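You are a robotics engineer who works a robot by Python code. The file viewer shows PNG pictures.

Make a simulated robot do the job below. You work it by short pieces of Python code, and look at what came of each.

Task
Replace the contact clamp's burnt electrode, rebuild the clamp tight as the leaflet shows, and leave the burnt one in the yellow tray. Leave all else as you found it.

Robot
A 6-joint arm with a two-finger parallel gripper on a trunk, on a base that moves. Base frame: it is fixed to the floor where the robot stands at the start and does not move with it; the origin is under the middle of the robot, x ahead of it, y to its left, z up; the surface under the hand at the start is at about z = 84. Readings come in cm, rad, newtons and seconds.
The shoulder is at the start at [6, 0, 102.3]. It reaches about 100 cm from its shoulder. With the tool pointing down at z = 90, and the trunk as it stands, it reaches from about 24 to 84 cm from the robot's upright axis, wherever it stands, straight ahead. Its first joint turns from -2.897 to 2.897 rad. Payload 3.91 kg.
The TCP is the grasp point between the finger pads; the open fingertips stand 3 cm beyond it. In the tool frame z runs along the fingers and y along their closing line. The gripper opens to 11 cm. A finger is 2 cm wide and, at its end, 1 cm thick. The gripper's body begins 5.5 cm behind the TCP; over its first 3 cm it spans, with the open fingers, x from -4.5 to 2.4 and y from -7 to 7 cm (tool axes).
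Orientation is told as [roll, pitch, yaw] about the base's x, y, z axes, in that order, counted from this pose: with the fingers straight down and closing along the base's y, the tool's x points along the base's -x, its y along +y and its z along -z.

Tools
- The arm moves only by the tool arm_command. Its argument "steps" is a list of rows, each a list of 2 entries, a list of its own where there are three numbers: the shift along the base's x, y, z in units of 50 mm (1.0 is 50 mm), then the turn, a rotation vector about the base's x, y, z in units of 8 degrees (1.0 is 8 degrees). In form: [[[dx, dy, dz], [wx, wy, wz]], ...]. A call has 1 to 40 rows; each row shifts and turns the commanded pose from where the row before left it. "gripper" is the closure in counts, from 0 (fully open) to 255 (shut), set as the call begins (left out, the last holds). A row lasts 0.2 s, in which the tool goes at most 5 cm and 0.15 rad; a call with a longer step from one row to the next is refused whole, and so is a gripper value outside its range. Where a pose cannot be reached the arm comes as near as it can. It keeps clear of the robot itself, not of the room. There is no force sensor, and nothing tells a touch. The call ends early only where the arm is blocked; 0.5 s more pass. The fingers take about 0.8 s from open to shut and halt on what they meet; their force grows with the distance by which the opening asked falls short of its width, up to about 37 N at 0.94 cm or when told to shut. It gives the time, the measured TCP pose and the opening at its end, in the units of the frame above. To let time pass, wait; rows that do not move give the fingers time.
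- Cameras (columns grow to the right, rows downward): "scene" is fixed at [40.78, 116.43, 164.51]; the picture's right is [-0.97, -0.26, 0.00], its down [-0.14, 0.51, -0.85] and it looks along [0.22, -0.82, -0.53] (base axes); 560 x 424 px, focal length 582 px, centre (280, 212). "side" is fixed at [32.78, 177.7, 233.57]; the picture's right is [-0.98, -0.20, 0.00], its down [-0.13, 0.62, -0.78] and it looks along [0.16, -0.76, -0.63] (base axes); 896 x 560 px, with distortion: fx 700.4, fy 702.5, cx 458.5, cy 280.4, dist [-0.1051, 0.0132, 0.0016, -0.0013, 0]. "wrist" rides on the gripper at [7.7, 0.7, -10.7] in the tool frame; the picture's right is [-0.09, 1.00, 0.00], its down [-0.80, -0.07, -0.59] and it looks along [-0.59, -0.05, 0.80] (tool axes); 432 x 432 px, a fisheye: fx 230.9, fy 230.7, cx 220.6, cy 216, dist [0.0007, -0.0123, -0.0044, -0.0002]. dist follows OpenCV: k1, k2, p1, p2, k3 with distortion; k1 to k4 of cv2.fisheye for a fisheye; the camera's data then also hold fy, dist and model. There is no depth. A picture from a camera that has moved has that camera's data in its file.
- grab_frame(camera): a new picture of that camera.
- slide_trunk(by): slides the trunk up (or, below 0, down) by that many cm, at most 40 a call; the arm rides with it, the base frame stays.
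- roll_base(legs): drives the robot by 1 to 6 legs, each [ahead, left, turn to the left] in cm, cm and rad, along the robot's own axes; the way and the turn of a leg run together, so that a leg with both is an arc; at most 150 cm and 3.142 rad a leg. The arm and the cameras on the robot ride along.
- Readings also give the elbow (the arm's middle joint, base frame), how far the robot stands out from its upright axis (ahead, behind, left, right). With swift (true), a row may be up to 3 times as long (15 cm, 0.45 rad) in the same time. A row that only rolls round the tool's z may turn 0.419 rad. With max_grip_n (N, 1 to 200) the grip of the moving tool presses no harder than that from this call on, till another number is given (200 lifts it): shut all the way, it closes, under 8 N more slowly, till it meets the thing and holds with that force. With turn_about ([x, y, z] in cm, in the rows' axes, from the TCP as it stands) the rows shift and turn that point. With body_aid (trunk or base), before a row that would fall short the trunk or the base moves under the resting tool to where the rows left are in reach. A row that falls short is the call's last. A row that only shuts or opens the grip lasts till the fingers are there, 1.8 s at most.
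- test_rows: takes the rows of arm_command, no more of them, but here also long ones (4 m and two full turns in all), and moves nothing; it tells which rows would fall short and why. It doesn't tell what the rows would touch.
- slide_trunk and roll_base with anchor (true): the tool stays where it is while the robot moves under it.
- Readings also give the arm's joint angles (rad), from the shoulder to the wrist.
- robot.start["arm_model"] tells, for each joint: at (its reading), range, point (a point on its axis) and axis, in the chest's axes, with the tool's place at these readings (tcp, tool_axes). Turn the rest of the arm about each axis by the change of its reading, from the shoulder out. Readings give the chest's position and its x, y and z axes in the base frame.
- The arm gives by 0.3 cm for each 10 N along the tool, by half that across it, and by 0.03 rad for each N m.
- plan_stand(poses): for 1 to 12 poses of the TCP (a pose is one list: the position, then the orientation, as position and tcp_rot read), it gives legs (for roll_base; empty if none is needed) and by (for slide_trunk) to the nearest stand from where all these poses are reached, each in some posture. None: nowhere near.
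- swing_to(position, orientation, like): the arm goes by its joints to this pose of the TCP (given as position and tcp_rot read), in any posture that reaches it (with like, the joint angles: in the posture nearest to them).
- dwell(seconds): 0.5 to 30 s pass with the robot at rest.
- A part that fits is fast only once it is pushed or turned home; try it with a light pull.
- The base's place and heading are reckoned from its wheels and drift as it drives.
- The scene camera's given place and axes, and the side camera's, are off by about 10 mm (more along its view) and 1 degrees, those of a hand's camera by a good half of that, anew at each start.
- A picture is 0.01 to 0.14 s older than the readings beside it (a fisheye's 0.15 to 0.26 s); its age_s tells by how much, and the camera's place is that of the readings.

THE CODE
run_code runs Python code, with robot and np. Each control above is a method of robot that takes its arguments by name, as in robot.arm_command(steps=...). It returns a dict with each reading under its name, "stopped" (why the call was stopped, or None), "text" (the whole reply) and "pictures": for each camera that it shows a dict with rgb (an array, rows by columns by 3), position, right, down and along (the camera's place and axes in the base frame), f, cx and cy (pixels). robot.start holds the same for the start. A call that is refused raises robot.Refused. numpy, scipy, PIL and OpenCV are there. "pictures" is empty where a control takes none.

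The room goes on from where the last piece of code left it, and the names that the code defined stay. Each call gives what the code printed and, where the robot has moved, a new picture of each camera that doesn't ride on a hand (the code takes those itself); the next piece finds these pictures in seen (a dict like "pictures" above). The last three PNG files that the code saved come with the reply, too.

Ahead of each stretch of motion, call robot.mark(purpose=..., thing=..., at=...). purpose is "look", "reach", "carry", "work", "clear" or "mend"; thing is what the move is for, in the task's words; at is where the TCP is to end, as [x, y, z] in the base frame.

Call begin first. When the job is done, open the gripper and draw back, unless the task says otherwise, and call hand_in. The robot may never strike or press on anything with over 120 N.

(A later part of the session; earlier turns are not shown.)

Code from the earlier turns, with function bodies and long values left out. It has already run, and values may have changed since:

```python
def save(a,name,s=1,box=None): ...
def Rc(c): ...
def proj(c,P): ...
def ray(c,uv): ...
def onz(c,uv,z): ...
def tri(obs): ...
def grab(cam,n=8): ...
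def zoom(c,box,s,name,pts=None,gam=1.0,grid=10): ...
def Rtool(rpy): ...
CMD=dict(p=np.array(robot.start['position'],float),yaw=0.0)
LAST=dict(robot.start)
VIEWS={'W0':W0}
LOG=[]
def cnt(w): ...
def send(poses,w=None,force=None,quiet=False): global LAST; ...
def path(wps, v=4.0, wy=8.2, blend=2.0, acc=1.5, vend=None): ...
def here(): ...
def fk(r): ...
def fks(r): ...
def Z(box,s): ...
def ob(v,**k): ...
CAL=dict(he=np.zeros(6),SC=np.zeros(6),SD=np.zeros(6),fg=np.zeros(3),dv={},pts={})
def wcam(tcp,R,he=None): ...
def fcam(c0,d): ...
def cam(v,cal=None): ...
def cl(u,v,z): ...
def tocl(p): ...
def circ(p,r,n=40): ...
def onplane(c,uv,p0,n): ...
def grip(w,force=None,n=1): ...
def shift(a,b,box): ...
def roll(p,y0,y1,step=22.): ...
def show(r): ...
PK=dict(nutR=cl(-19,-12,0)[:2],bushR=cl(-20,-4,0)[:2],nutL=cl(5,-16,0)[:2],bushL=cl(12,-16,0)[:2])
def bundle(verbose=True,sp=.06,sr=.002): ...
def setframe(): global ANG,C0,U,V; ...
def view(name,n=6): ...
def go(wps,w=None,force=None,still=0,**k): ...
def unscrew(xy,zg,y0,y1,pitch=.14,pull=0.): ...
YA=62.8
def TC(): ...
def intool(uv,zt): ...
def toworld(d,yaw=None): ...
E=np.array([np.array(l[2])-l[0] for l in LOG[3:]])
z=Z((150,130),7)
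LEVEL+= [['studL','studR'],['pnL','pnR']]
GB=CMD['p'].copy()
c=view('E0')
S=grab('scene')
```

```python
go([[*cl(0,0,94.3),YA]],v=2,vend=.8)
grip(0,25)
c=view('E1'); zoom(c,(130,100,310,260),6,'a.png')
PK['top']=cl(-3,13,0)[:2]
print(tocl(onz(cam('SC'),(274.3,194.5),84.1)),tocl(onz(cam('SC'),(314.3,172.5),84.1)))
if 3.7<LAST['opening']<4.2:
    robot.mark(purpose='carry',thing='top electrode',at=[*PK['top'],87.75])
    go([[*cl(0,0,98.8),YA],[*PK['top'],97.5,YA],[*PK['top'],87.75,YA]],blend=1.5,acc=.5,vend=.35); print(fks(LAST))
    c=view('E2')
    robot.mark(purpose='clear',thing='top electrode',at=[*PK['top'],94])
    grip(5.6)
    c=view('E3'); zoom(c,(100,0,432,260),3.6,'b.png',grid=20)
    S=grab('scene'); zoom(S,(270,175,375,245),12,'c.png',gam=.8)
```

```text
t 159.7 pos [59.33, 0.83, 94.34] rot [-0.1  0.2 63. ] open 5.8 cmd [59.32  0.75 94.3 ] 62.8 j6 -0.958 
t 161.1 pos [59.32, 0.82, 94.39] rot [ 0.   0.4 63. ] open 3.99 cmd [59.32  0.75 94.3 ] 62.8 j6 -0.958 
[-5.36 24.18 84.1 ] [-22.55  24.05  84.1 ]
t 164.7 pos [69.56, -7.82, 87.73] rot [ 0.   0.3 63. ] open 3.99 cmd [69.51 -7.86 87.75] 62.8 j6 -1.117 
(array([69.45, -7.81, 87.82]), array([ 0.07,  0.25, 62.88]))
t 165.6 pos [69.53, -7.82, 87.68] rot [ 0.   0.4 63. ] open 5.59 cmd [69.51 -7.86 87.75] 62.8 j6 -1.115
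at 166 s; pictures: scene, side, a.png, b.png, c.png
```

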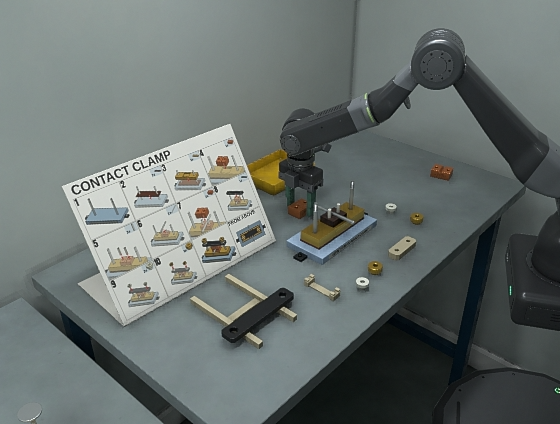

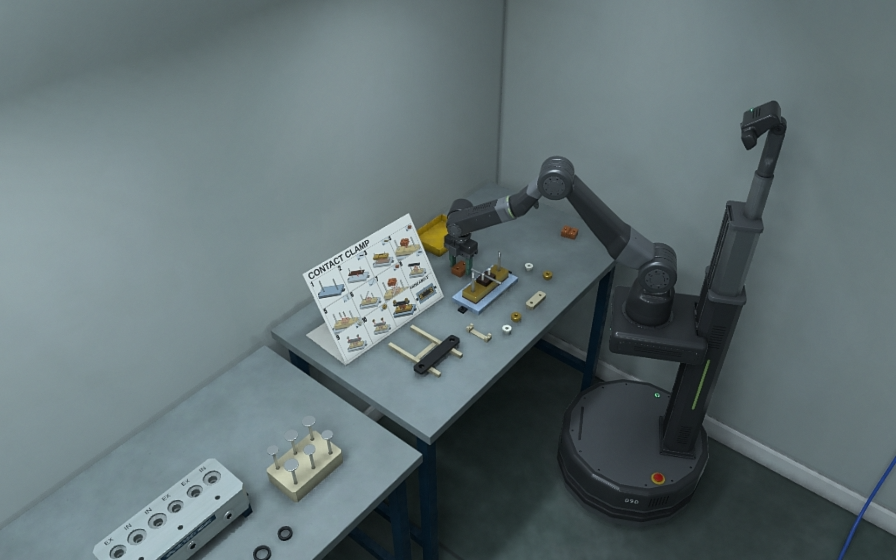

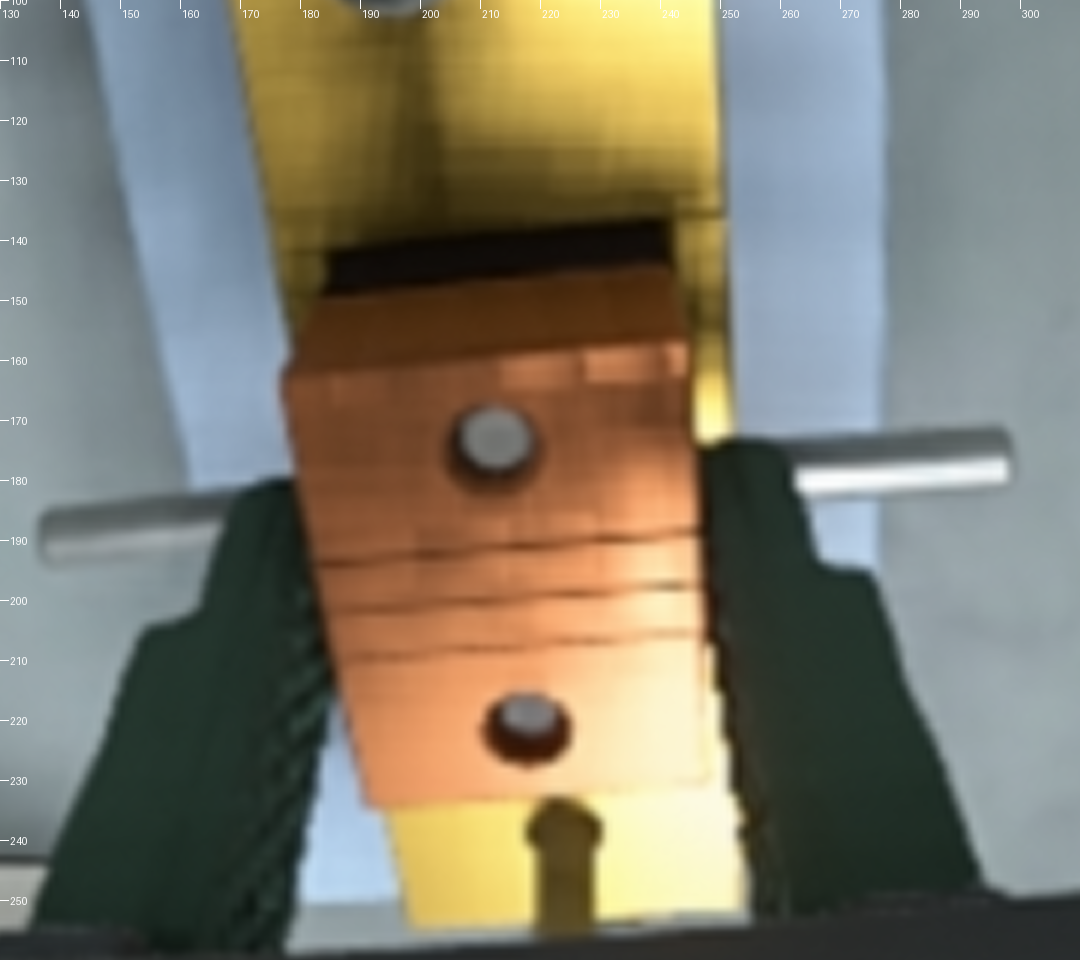

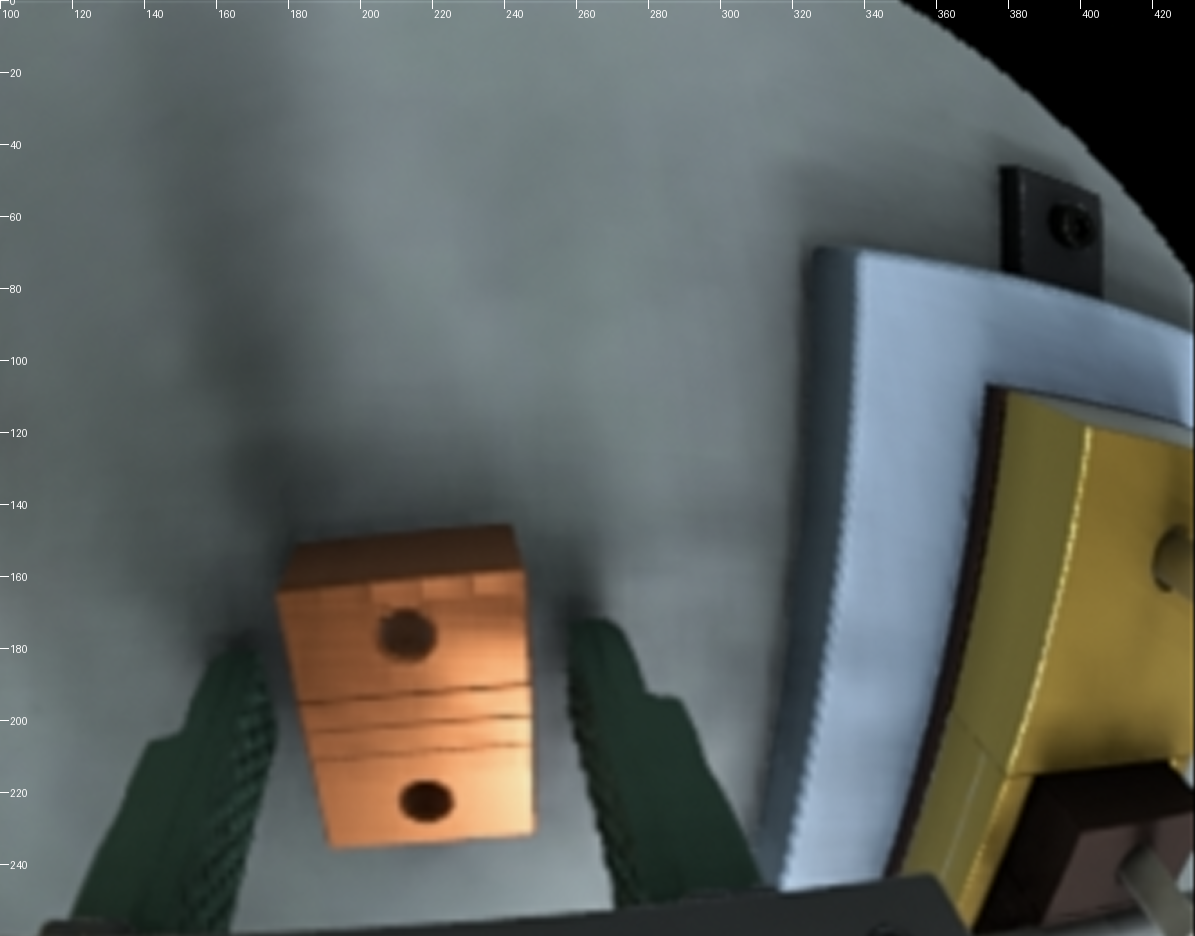

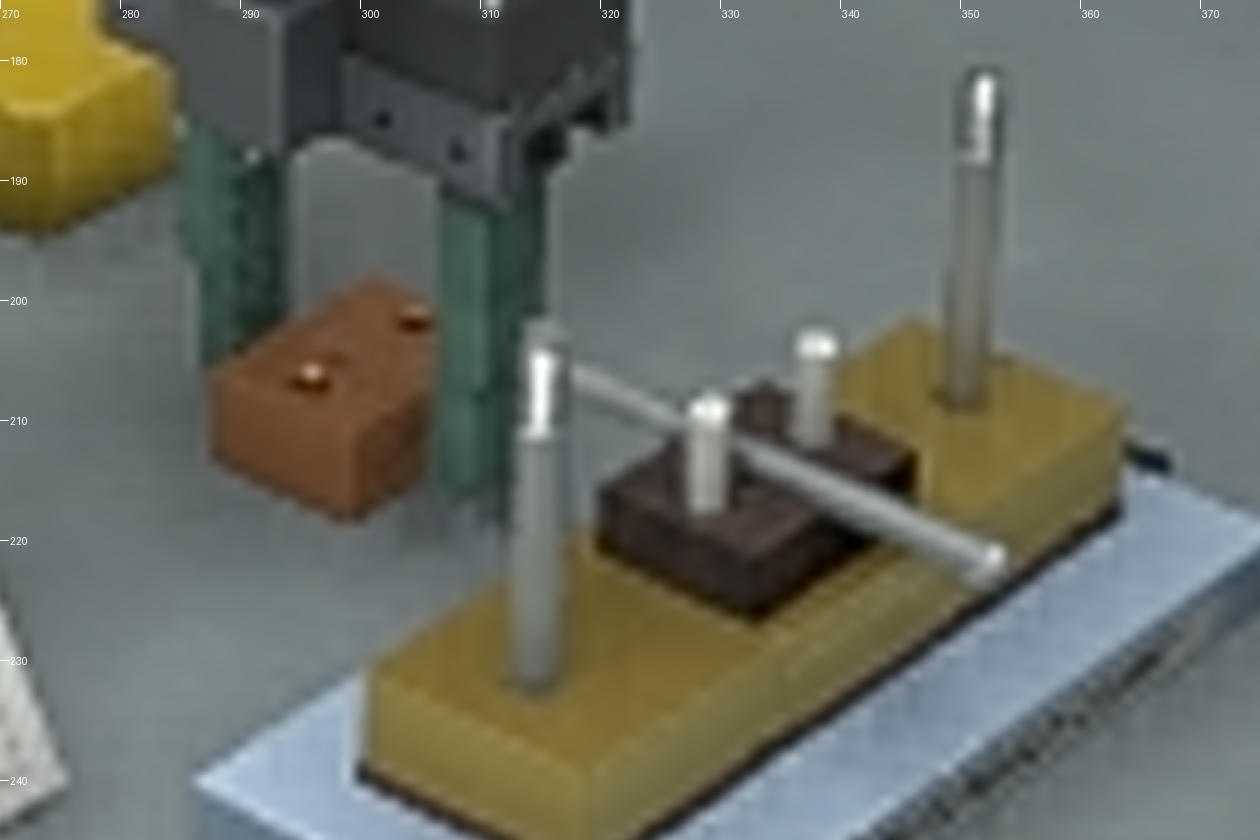

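```python
YB=YA-90
robot.mark(purpose='reach',thing='rod',at=list(cl(0,-3.3,92.95)))
go([[*PK['top'],95,YA],[*cl(-1,7,101.5),YA-30],[*cl(0,-3.3,101),YB],[*cl(0,-3.3,96.8),YB]],still=3,blend=2)
c=view('F0'); zoom(c,(110,60,330,260),5.5,'a.png',pts=proj(c,np.vstack([circ(cl(u,0,92.7),.38,16) for u in(-1.7,1.7)]+[[cl(u,v,90.45) for u in(-2.7,2.7) for v in(-2,2)]]+[[cl(0,v,90.55) for v in (-6,-3.3,6)]])))
zoom(VIEWS['C3'],(105,215,215,265),11,'b.png',pts=proj(cam('C3'),[cl(17.97+du,v+dv,zz) for du in(-1.2,1.2) for v in(-7.44,-14.4) for dv in (-.5,.5) for zz in (84.1,85.1,85.8)]))
S=grab('scene'); zoom(S,(298,268,346,305),22,'c.png',gam=.8,pts=proj(cam('SC'),[cl(17.97+du,v+dv,zz) for du in(-1.2,1.2) for v in(-7.44,-14.4) for dv in (-.5,.5) for zz in (84.1,85.1,85.8)]))
```

```text
t 169.5 pos [56.39, 2.2, 96.76] rot [  0.   -0.3 -27. ] open 5.59 cmd [56.38  2.26 96.8 ] -27.2 j6 0.651
at 170 s; pictures: scene, side, a.png, b.png, c.png
```

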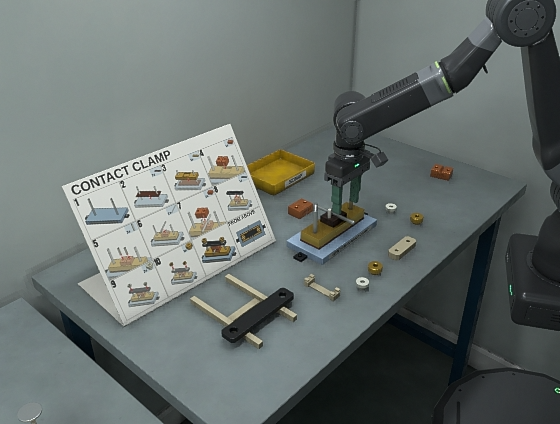

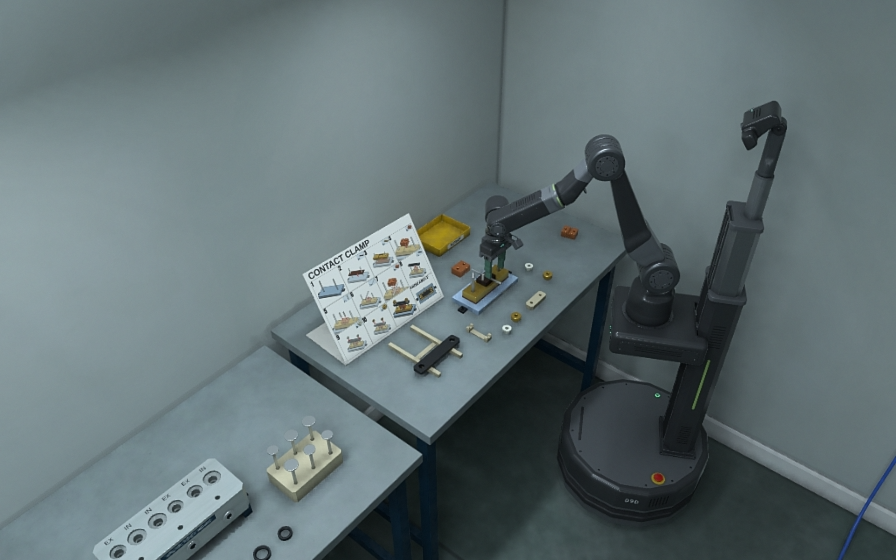

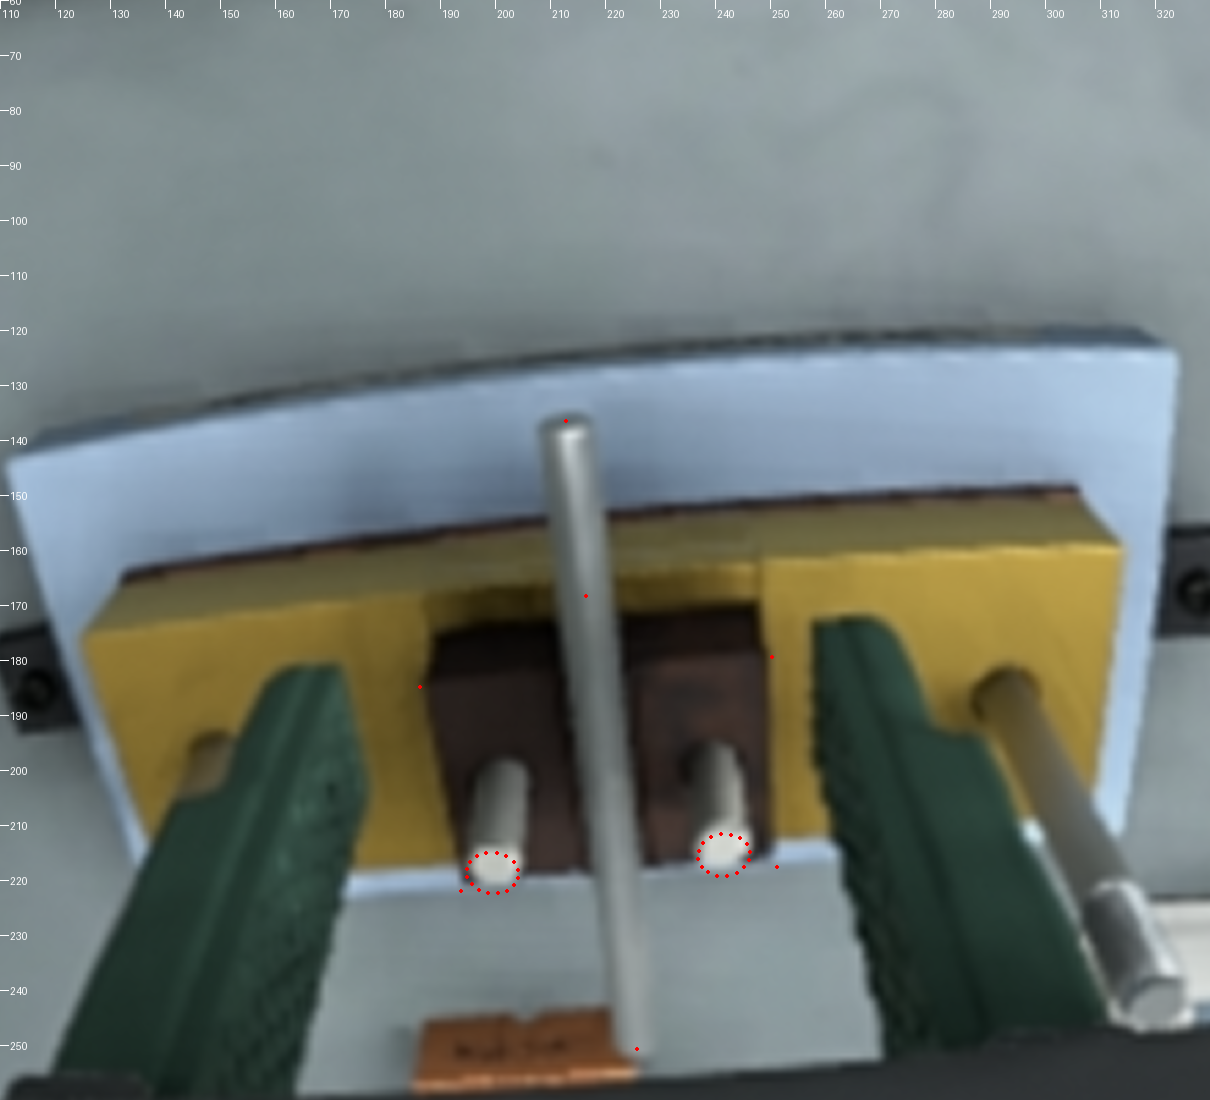

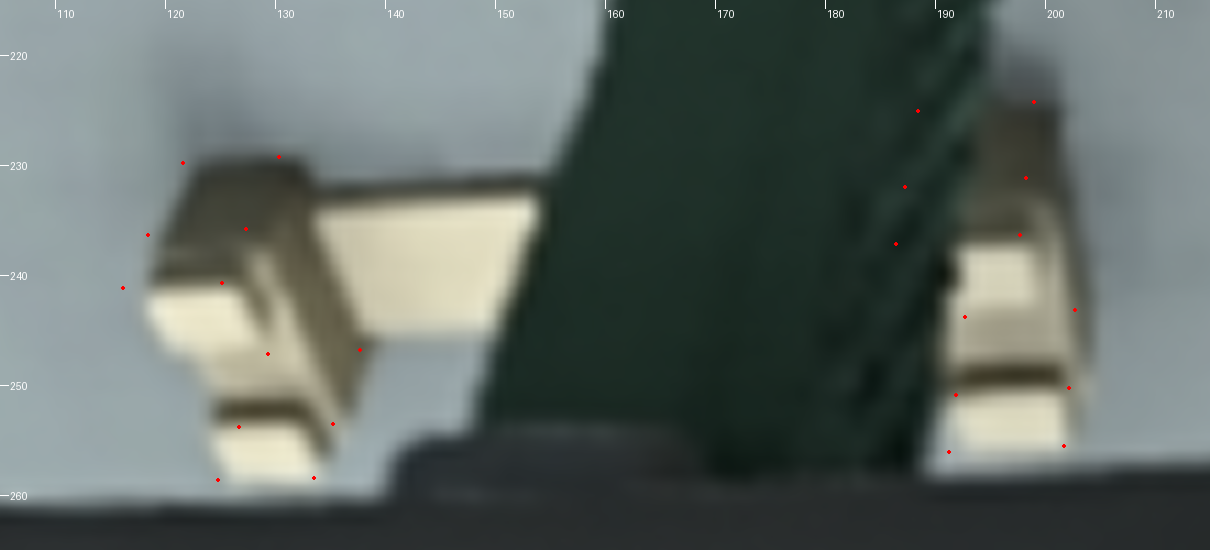

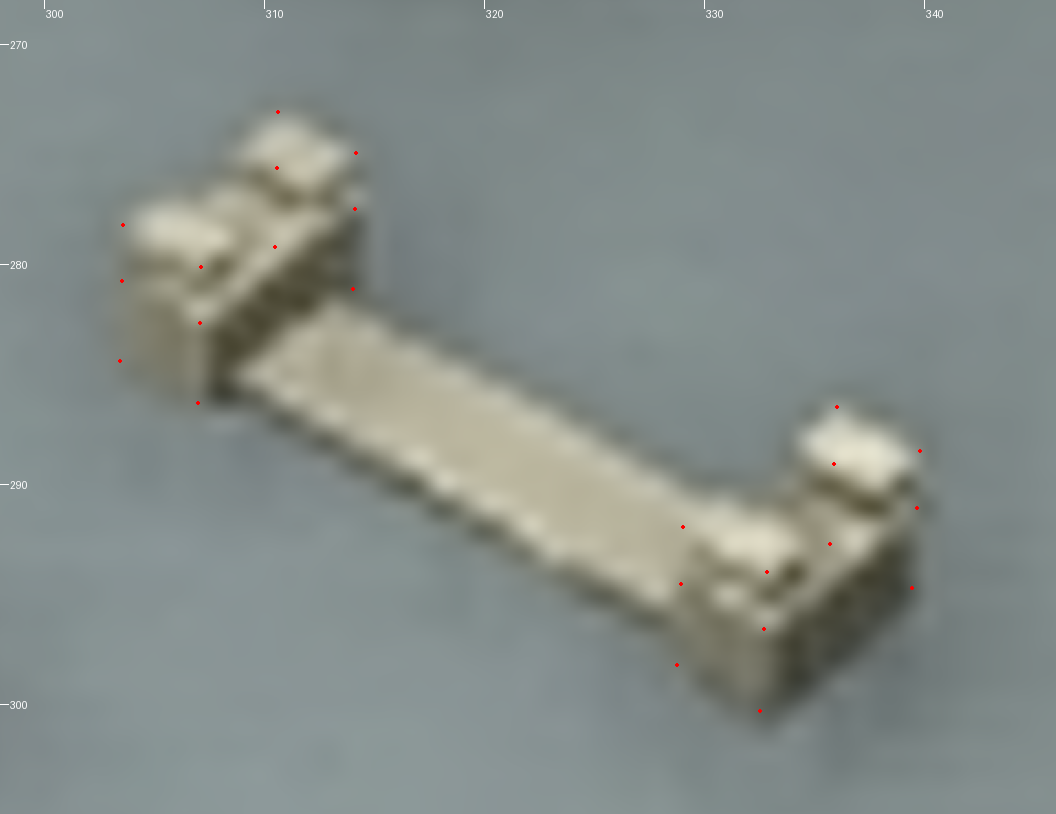

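```python
go([[*cl(0,-3.35,92.9),YB]],w=2.4,v=2,vend=.6)
grip(0,25)
c=view('F1'); zoom(c,(150,110,290,260),7,'a.png')
if 0.5<LAST['opening']<0.95:
    PK['rod']=cl(17.97,-12.4,0)[:2]
    robot.mark(purpose='carry',thing='rod',at=[*PK['rod'],88.05])
    go([[*cl(0,-3.35,102),YB],[*cl(12,-10,101.5),YB],[*PK['rod'],96,YB],[*PK['rod'],89.6,YB]],blend=2,acc=.8,vend=.8,still=3)
    c=view('F2'); zoom(c,(150,110,290,260),7,'b.png',pts=proj(c,[CAL['pts'][k] for k in('r1','r2','r3','r4')]))
    S=grab('scene'); zoom(S,(280,245,356,305),14,'c.png',gam=.8)
```

```text
t 171.0 pos [56.38, 2.15, 92.87] rot [ -0.1  -0.2 -27. ] open 2.65 cmd [56.34  2.28 92.9 ] -27.2 j6 0.649 
t 171.9 pos [56.42, 2.21, 92.99] rot [  0.1  -0.4 -27. ] open 0.7 cmd [56.34  2.28 92.9 ] -27.2 j6 0.648 
t 175.4 pos [56.53, 22.32, 89.62] rot [ -0.1   0.  -27.1] open 0.67 cmd [56.51 22.4  89.6 ] -27.2 j6 1.005
at 175 s; pictures: scene, side, a.png, b.png, c.png
```

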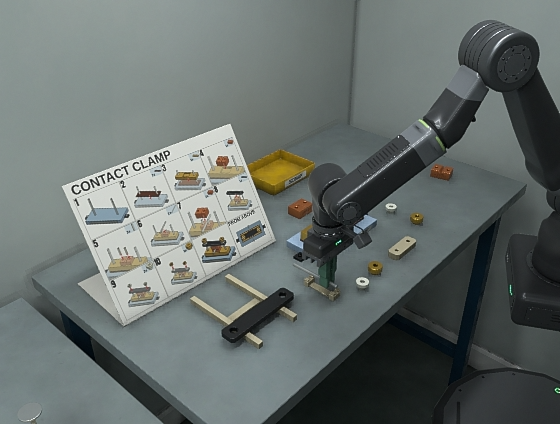

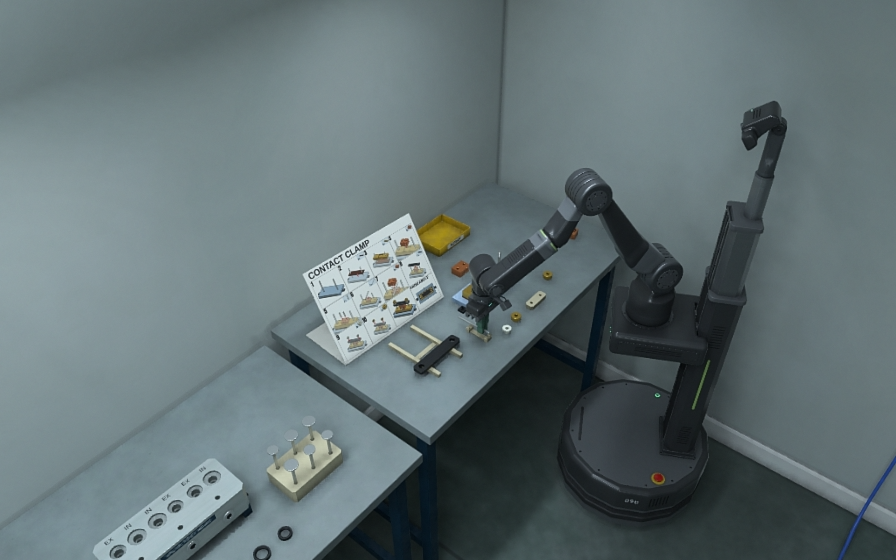

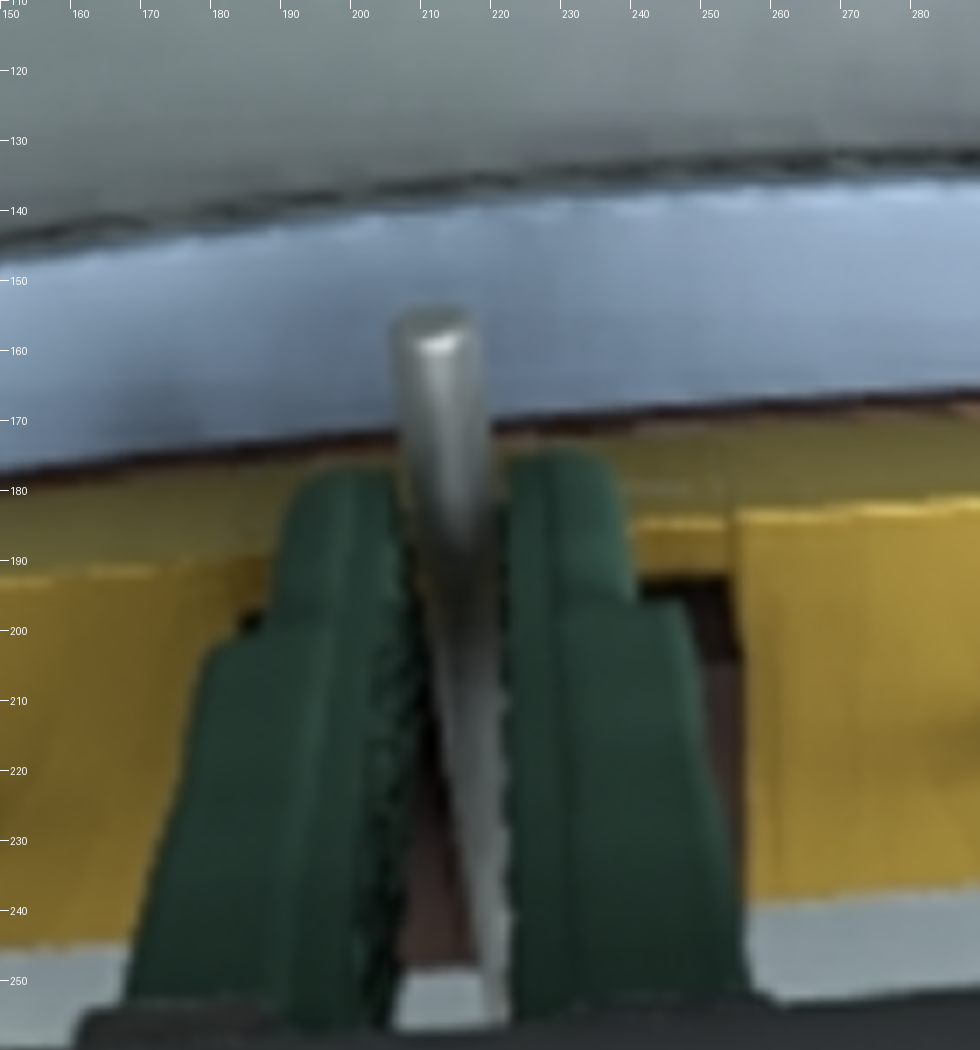

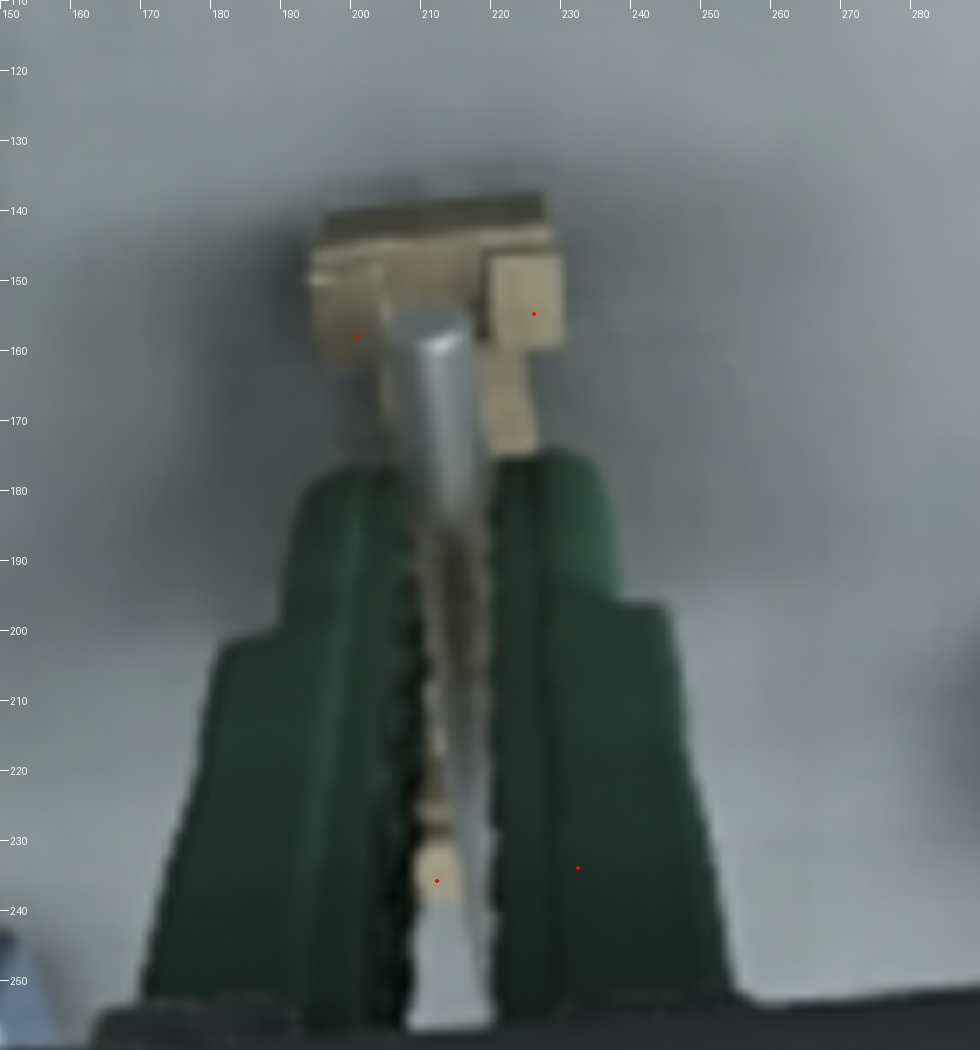

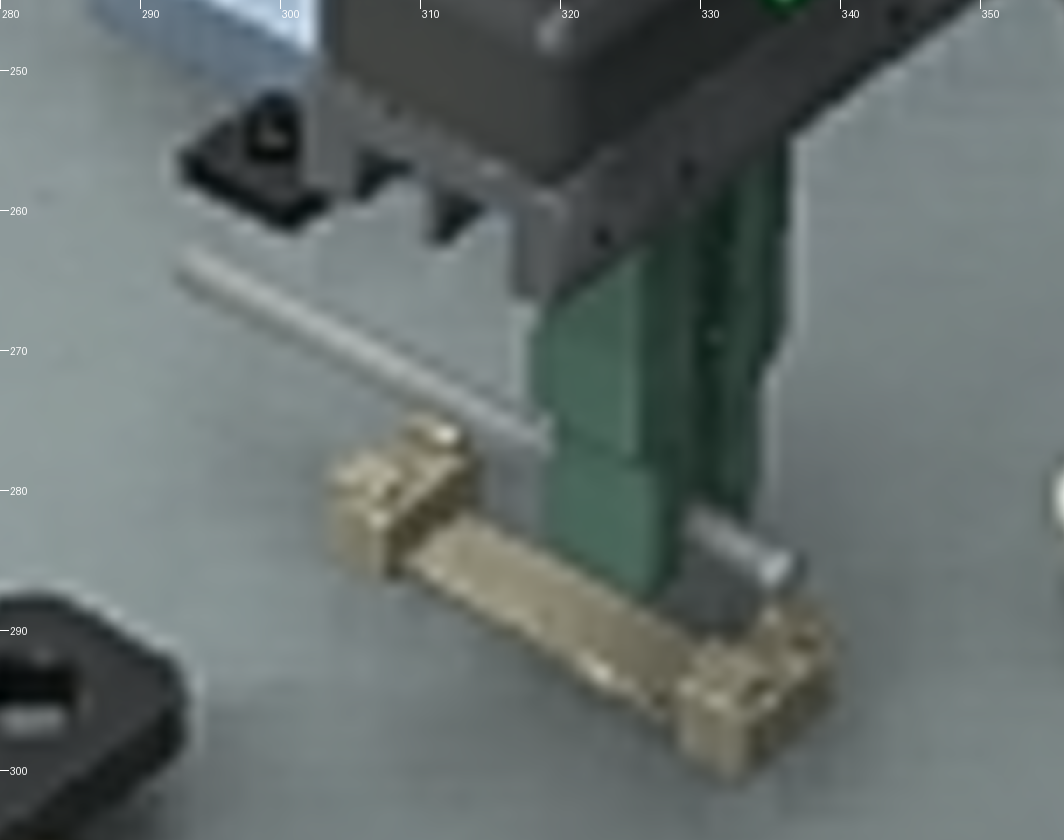

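```python
zt=89.6-85.79
a=intool((199.7,155.5),zt); b=intool((225.2,152.8),zt); f=intool((212.2,235),zt); print(a,b,(a+b)/2,f, 'rod end',intool((212.3,156.5),2.35))
dy=(a+b)[1]/2
PK['rod']=PK['rod']+toworld([0.1,dy])[:2]
go([[*PK['rod'],88.0,YB]],v=.8,acc=.6,vend=.25,still=1); print(fks(LAST))
c=view('F3'); zoom(c,(150,110,290,260),7,'a.png')
robot.mark(purpose='clear',thing='rod',at=[*PK['rod'],93])
grip(2.4)
c=view('F4'); zoom(c,(150,110,290,260),7,'b.png')
robot.mark(purpose='reach',thing='left pin',at=list(cl(1.7,0,94)))
go([[*PK['rod'],96,YB],[*cl(10,-7,101.8),YB+45],[*cl(1.7,0,101.5),YA],[*cl(1.7,0,97),YA]],w=3.2,still=3)
c=view('G0'); zoom(c,(150,90,290,260),7,'c.png',pts=proj(c,np.vstack([circ(cl(u,0,92.7),.38,16) for u in(-1.7,1.7)]+[[cl(u,v,90.35) for u in(-2.7,2.7) for v in(-2,2)]])))
```

```text
[ 2.20378839 -0.86454203  3.81      ] [2.2230217 0.8532947 3.81     ] [ 2.21340504 -0.00562367  3.81      ] [-4.85180232 -0.82770891  3.81      ] rod end [2.60998544 0.07036468 2.35      ]
t 176.7 pos [56.45, 22.5, 88.29] rot [  0.1  -0.1 -27.1] open 0.67 cmd [56.42 22.44 88.  ] -27.2 j6 1.011 
(array([56.33, 22.73, 88.28]), array([  0.07,  -0.14, -27.1 ]))
t 177.7 pos [56.5, 22.57, 87.91] rot [  0.    0.1 -27.1] open 2.38 cmd [56.42 22.44 88.  ] -27.2 j6 1.012 
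t 181.8 pos [60.1, 2.11, 97.08] rot [-0.1  0.1 62.6] open 3.16 cmd [60.1   2.26 97.  ] 62.8 j6 -0.93
at 182 s; pictures: scene, side, a.png, b.png, c.png
```

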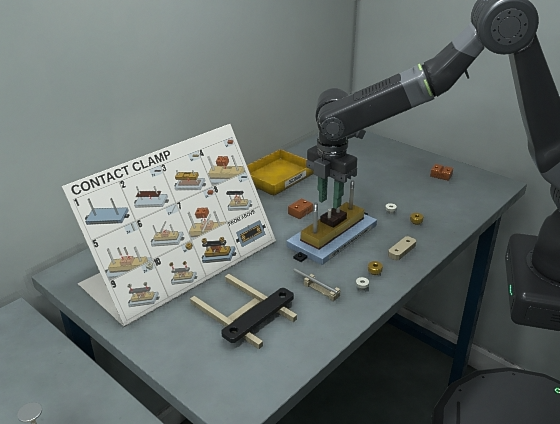

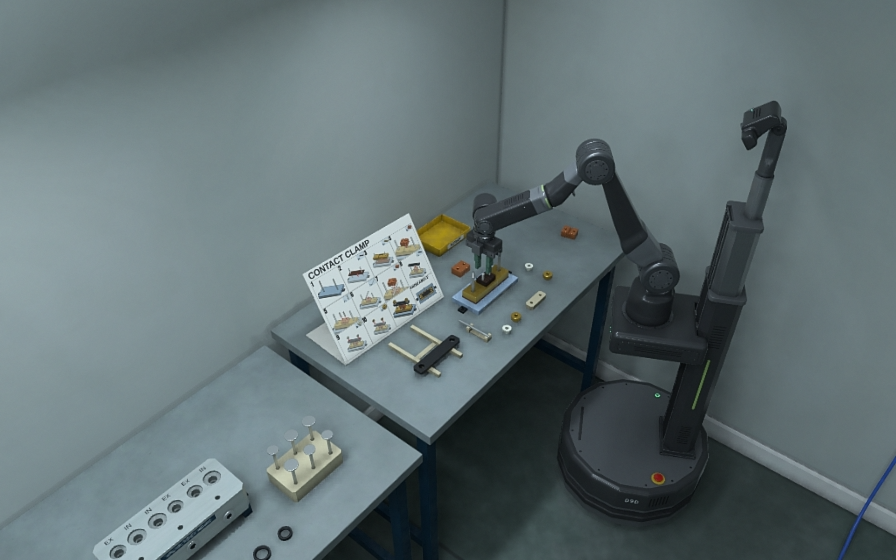

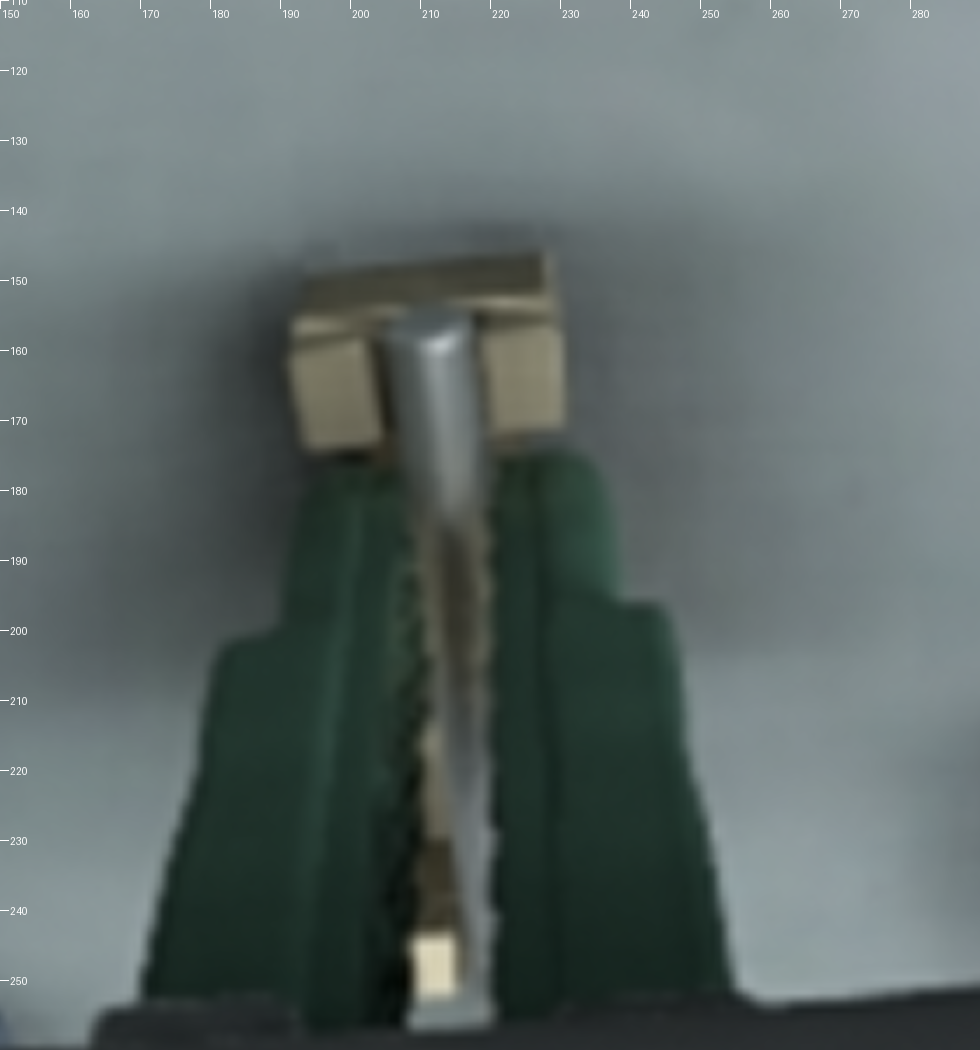

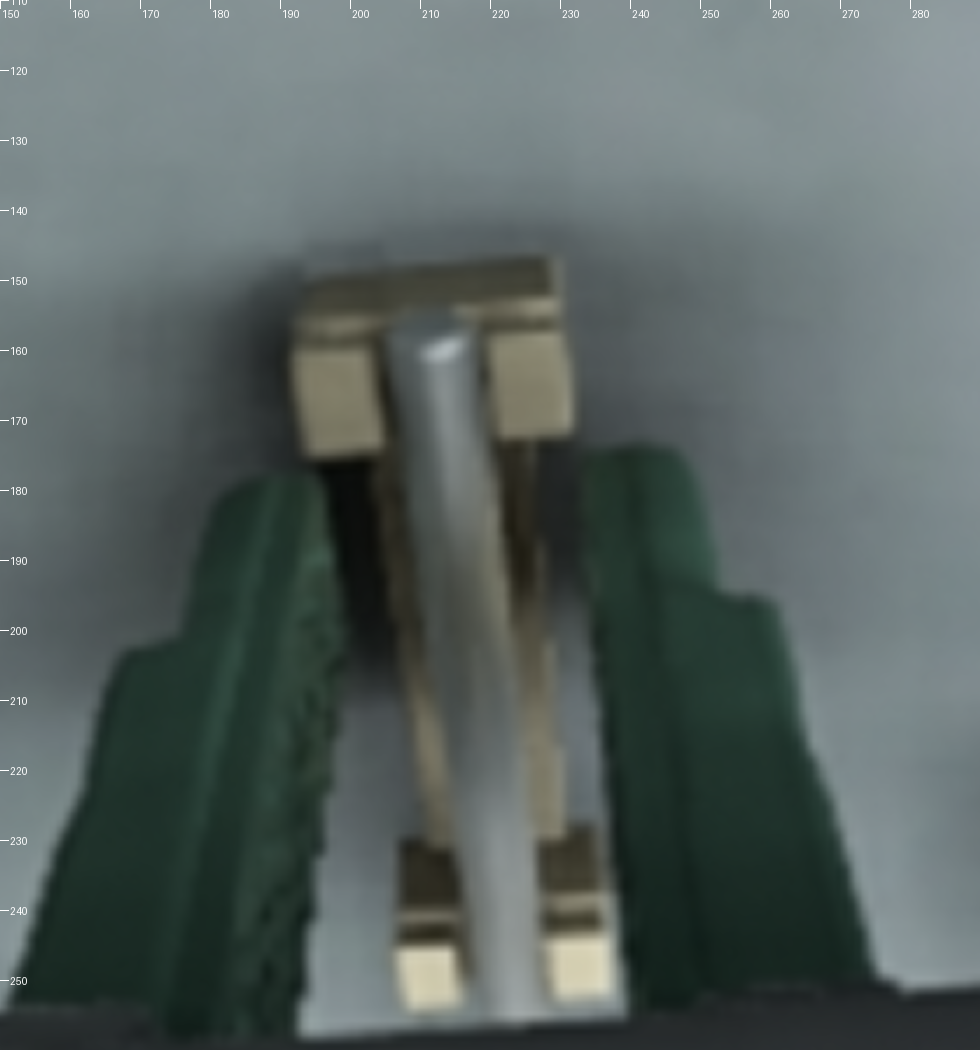

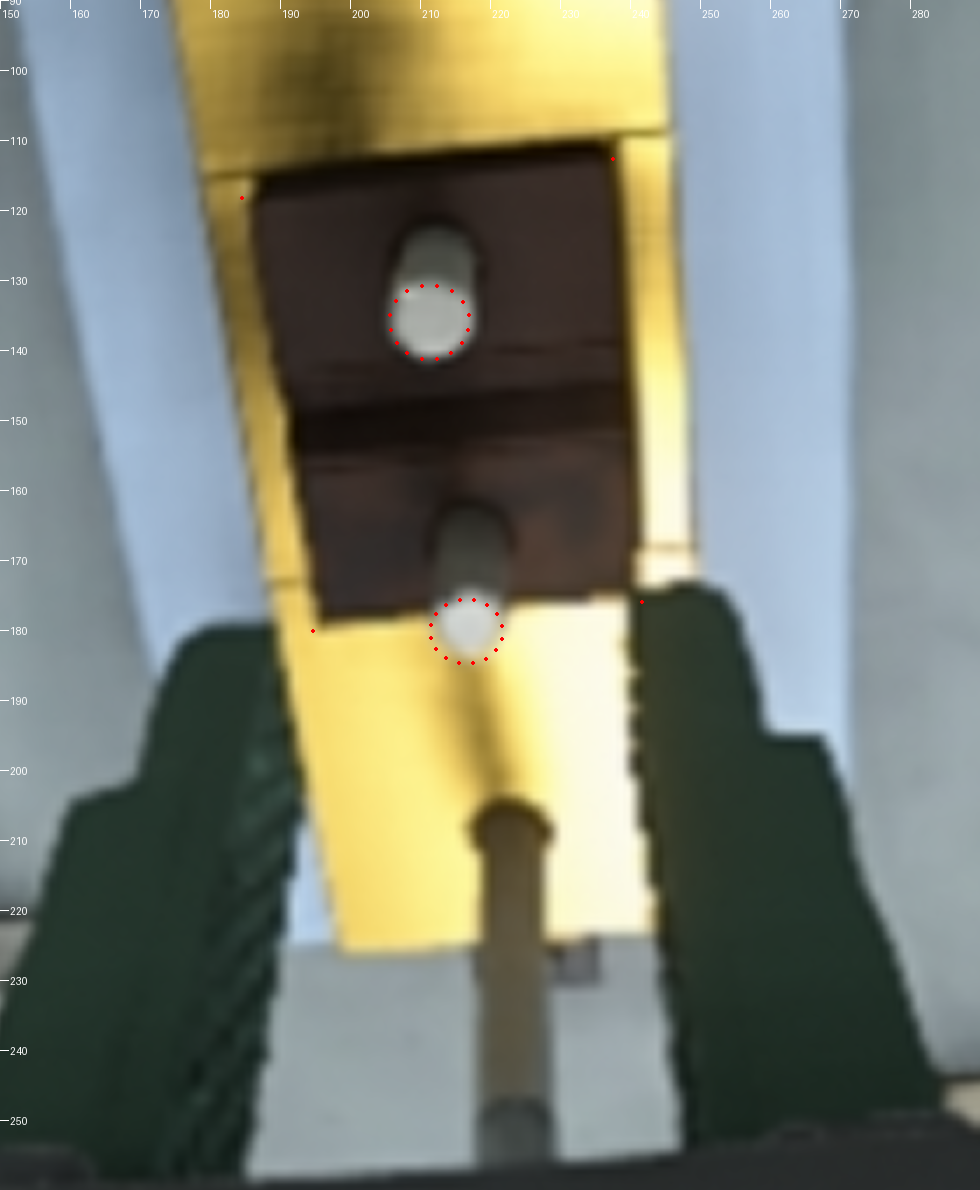

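```python
go([[*cl(1.7,0,94.0),YA]],w=2.6,v=2,vend=.7)
grip(0,25); send([here()],quiet=True)
c=view('G1'); zoom(c,(150,110,290,260),7,'a.png')
PH1=CAL['pts']['ph1'][:2].copy(); PH2=CAL['pts']['ph2'][:2].copy()
if 0.5<LAST['opening']<0.95:
    robot.mark(purpose='carry',thing='left pin',at=[*PH1,90.4])
    go([[*cl(1.7,0,100.5),YA],[*PH1,99,YA],[*PH1,93.3,YA]],blend=1.5,acc=.6,vend=.8,still=3)
    c=view('G2'); zoom(c,(150,90,290,260),7,'b.png',pts=proj(c,np.vstack([circ(CAL['pts'][k],.5,16) for k in('ph1','ph2')])))
    S=grab('scene'); zoom(S,(375,205,425,265),16,'c.png',gam=.8,pts=proj(cam('SC'),[[*PH1,zz] for zz in np.arange(85.5,92.1,.5)]))
```

```text
t 183.0 pos [60.2, 2.12, 93.99] rot [-0.1  0.2 62.6] open 2.56 cmd [60.1   2.26 94.  ] 62.8 j6 -0.93 
t 184.6 pos [60.2, 2.16, 94.01] rot [-0.2  0.  62.6] open 0.67 cmd [60.1   2.26 94.  ] 62.8 j6 -0.93 
t 188.2 pos [43.57, 4.93, 93.3] rot [-0.2  0.1 62.6] open 0.66 cmd [43.55  5.   93.3 ] 62.8 j6 -0.787
at 188 s; pictures: scene, side, a.png, b.png, c.png
```

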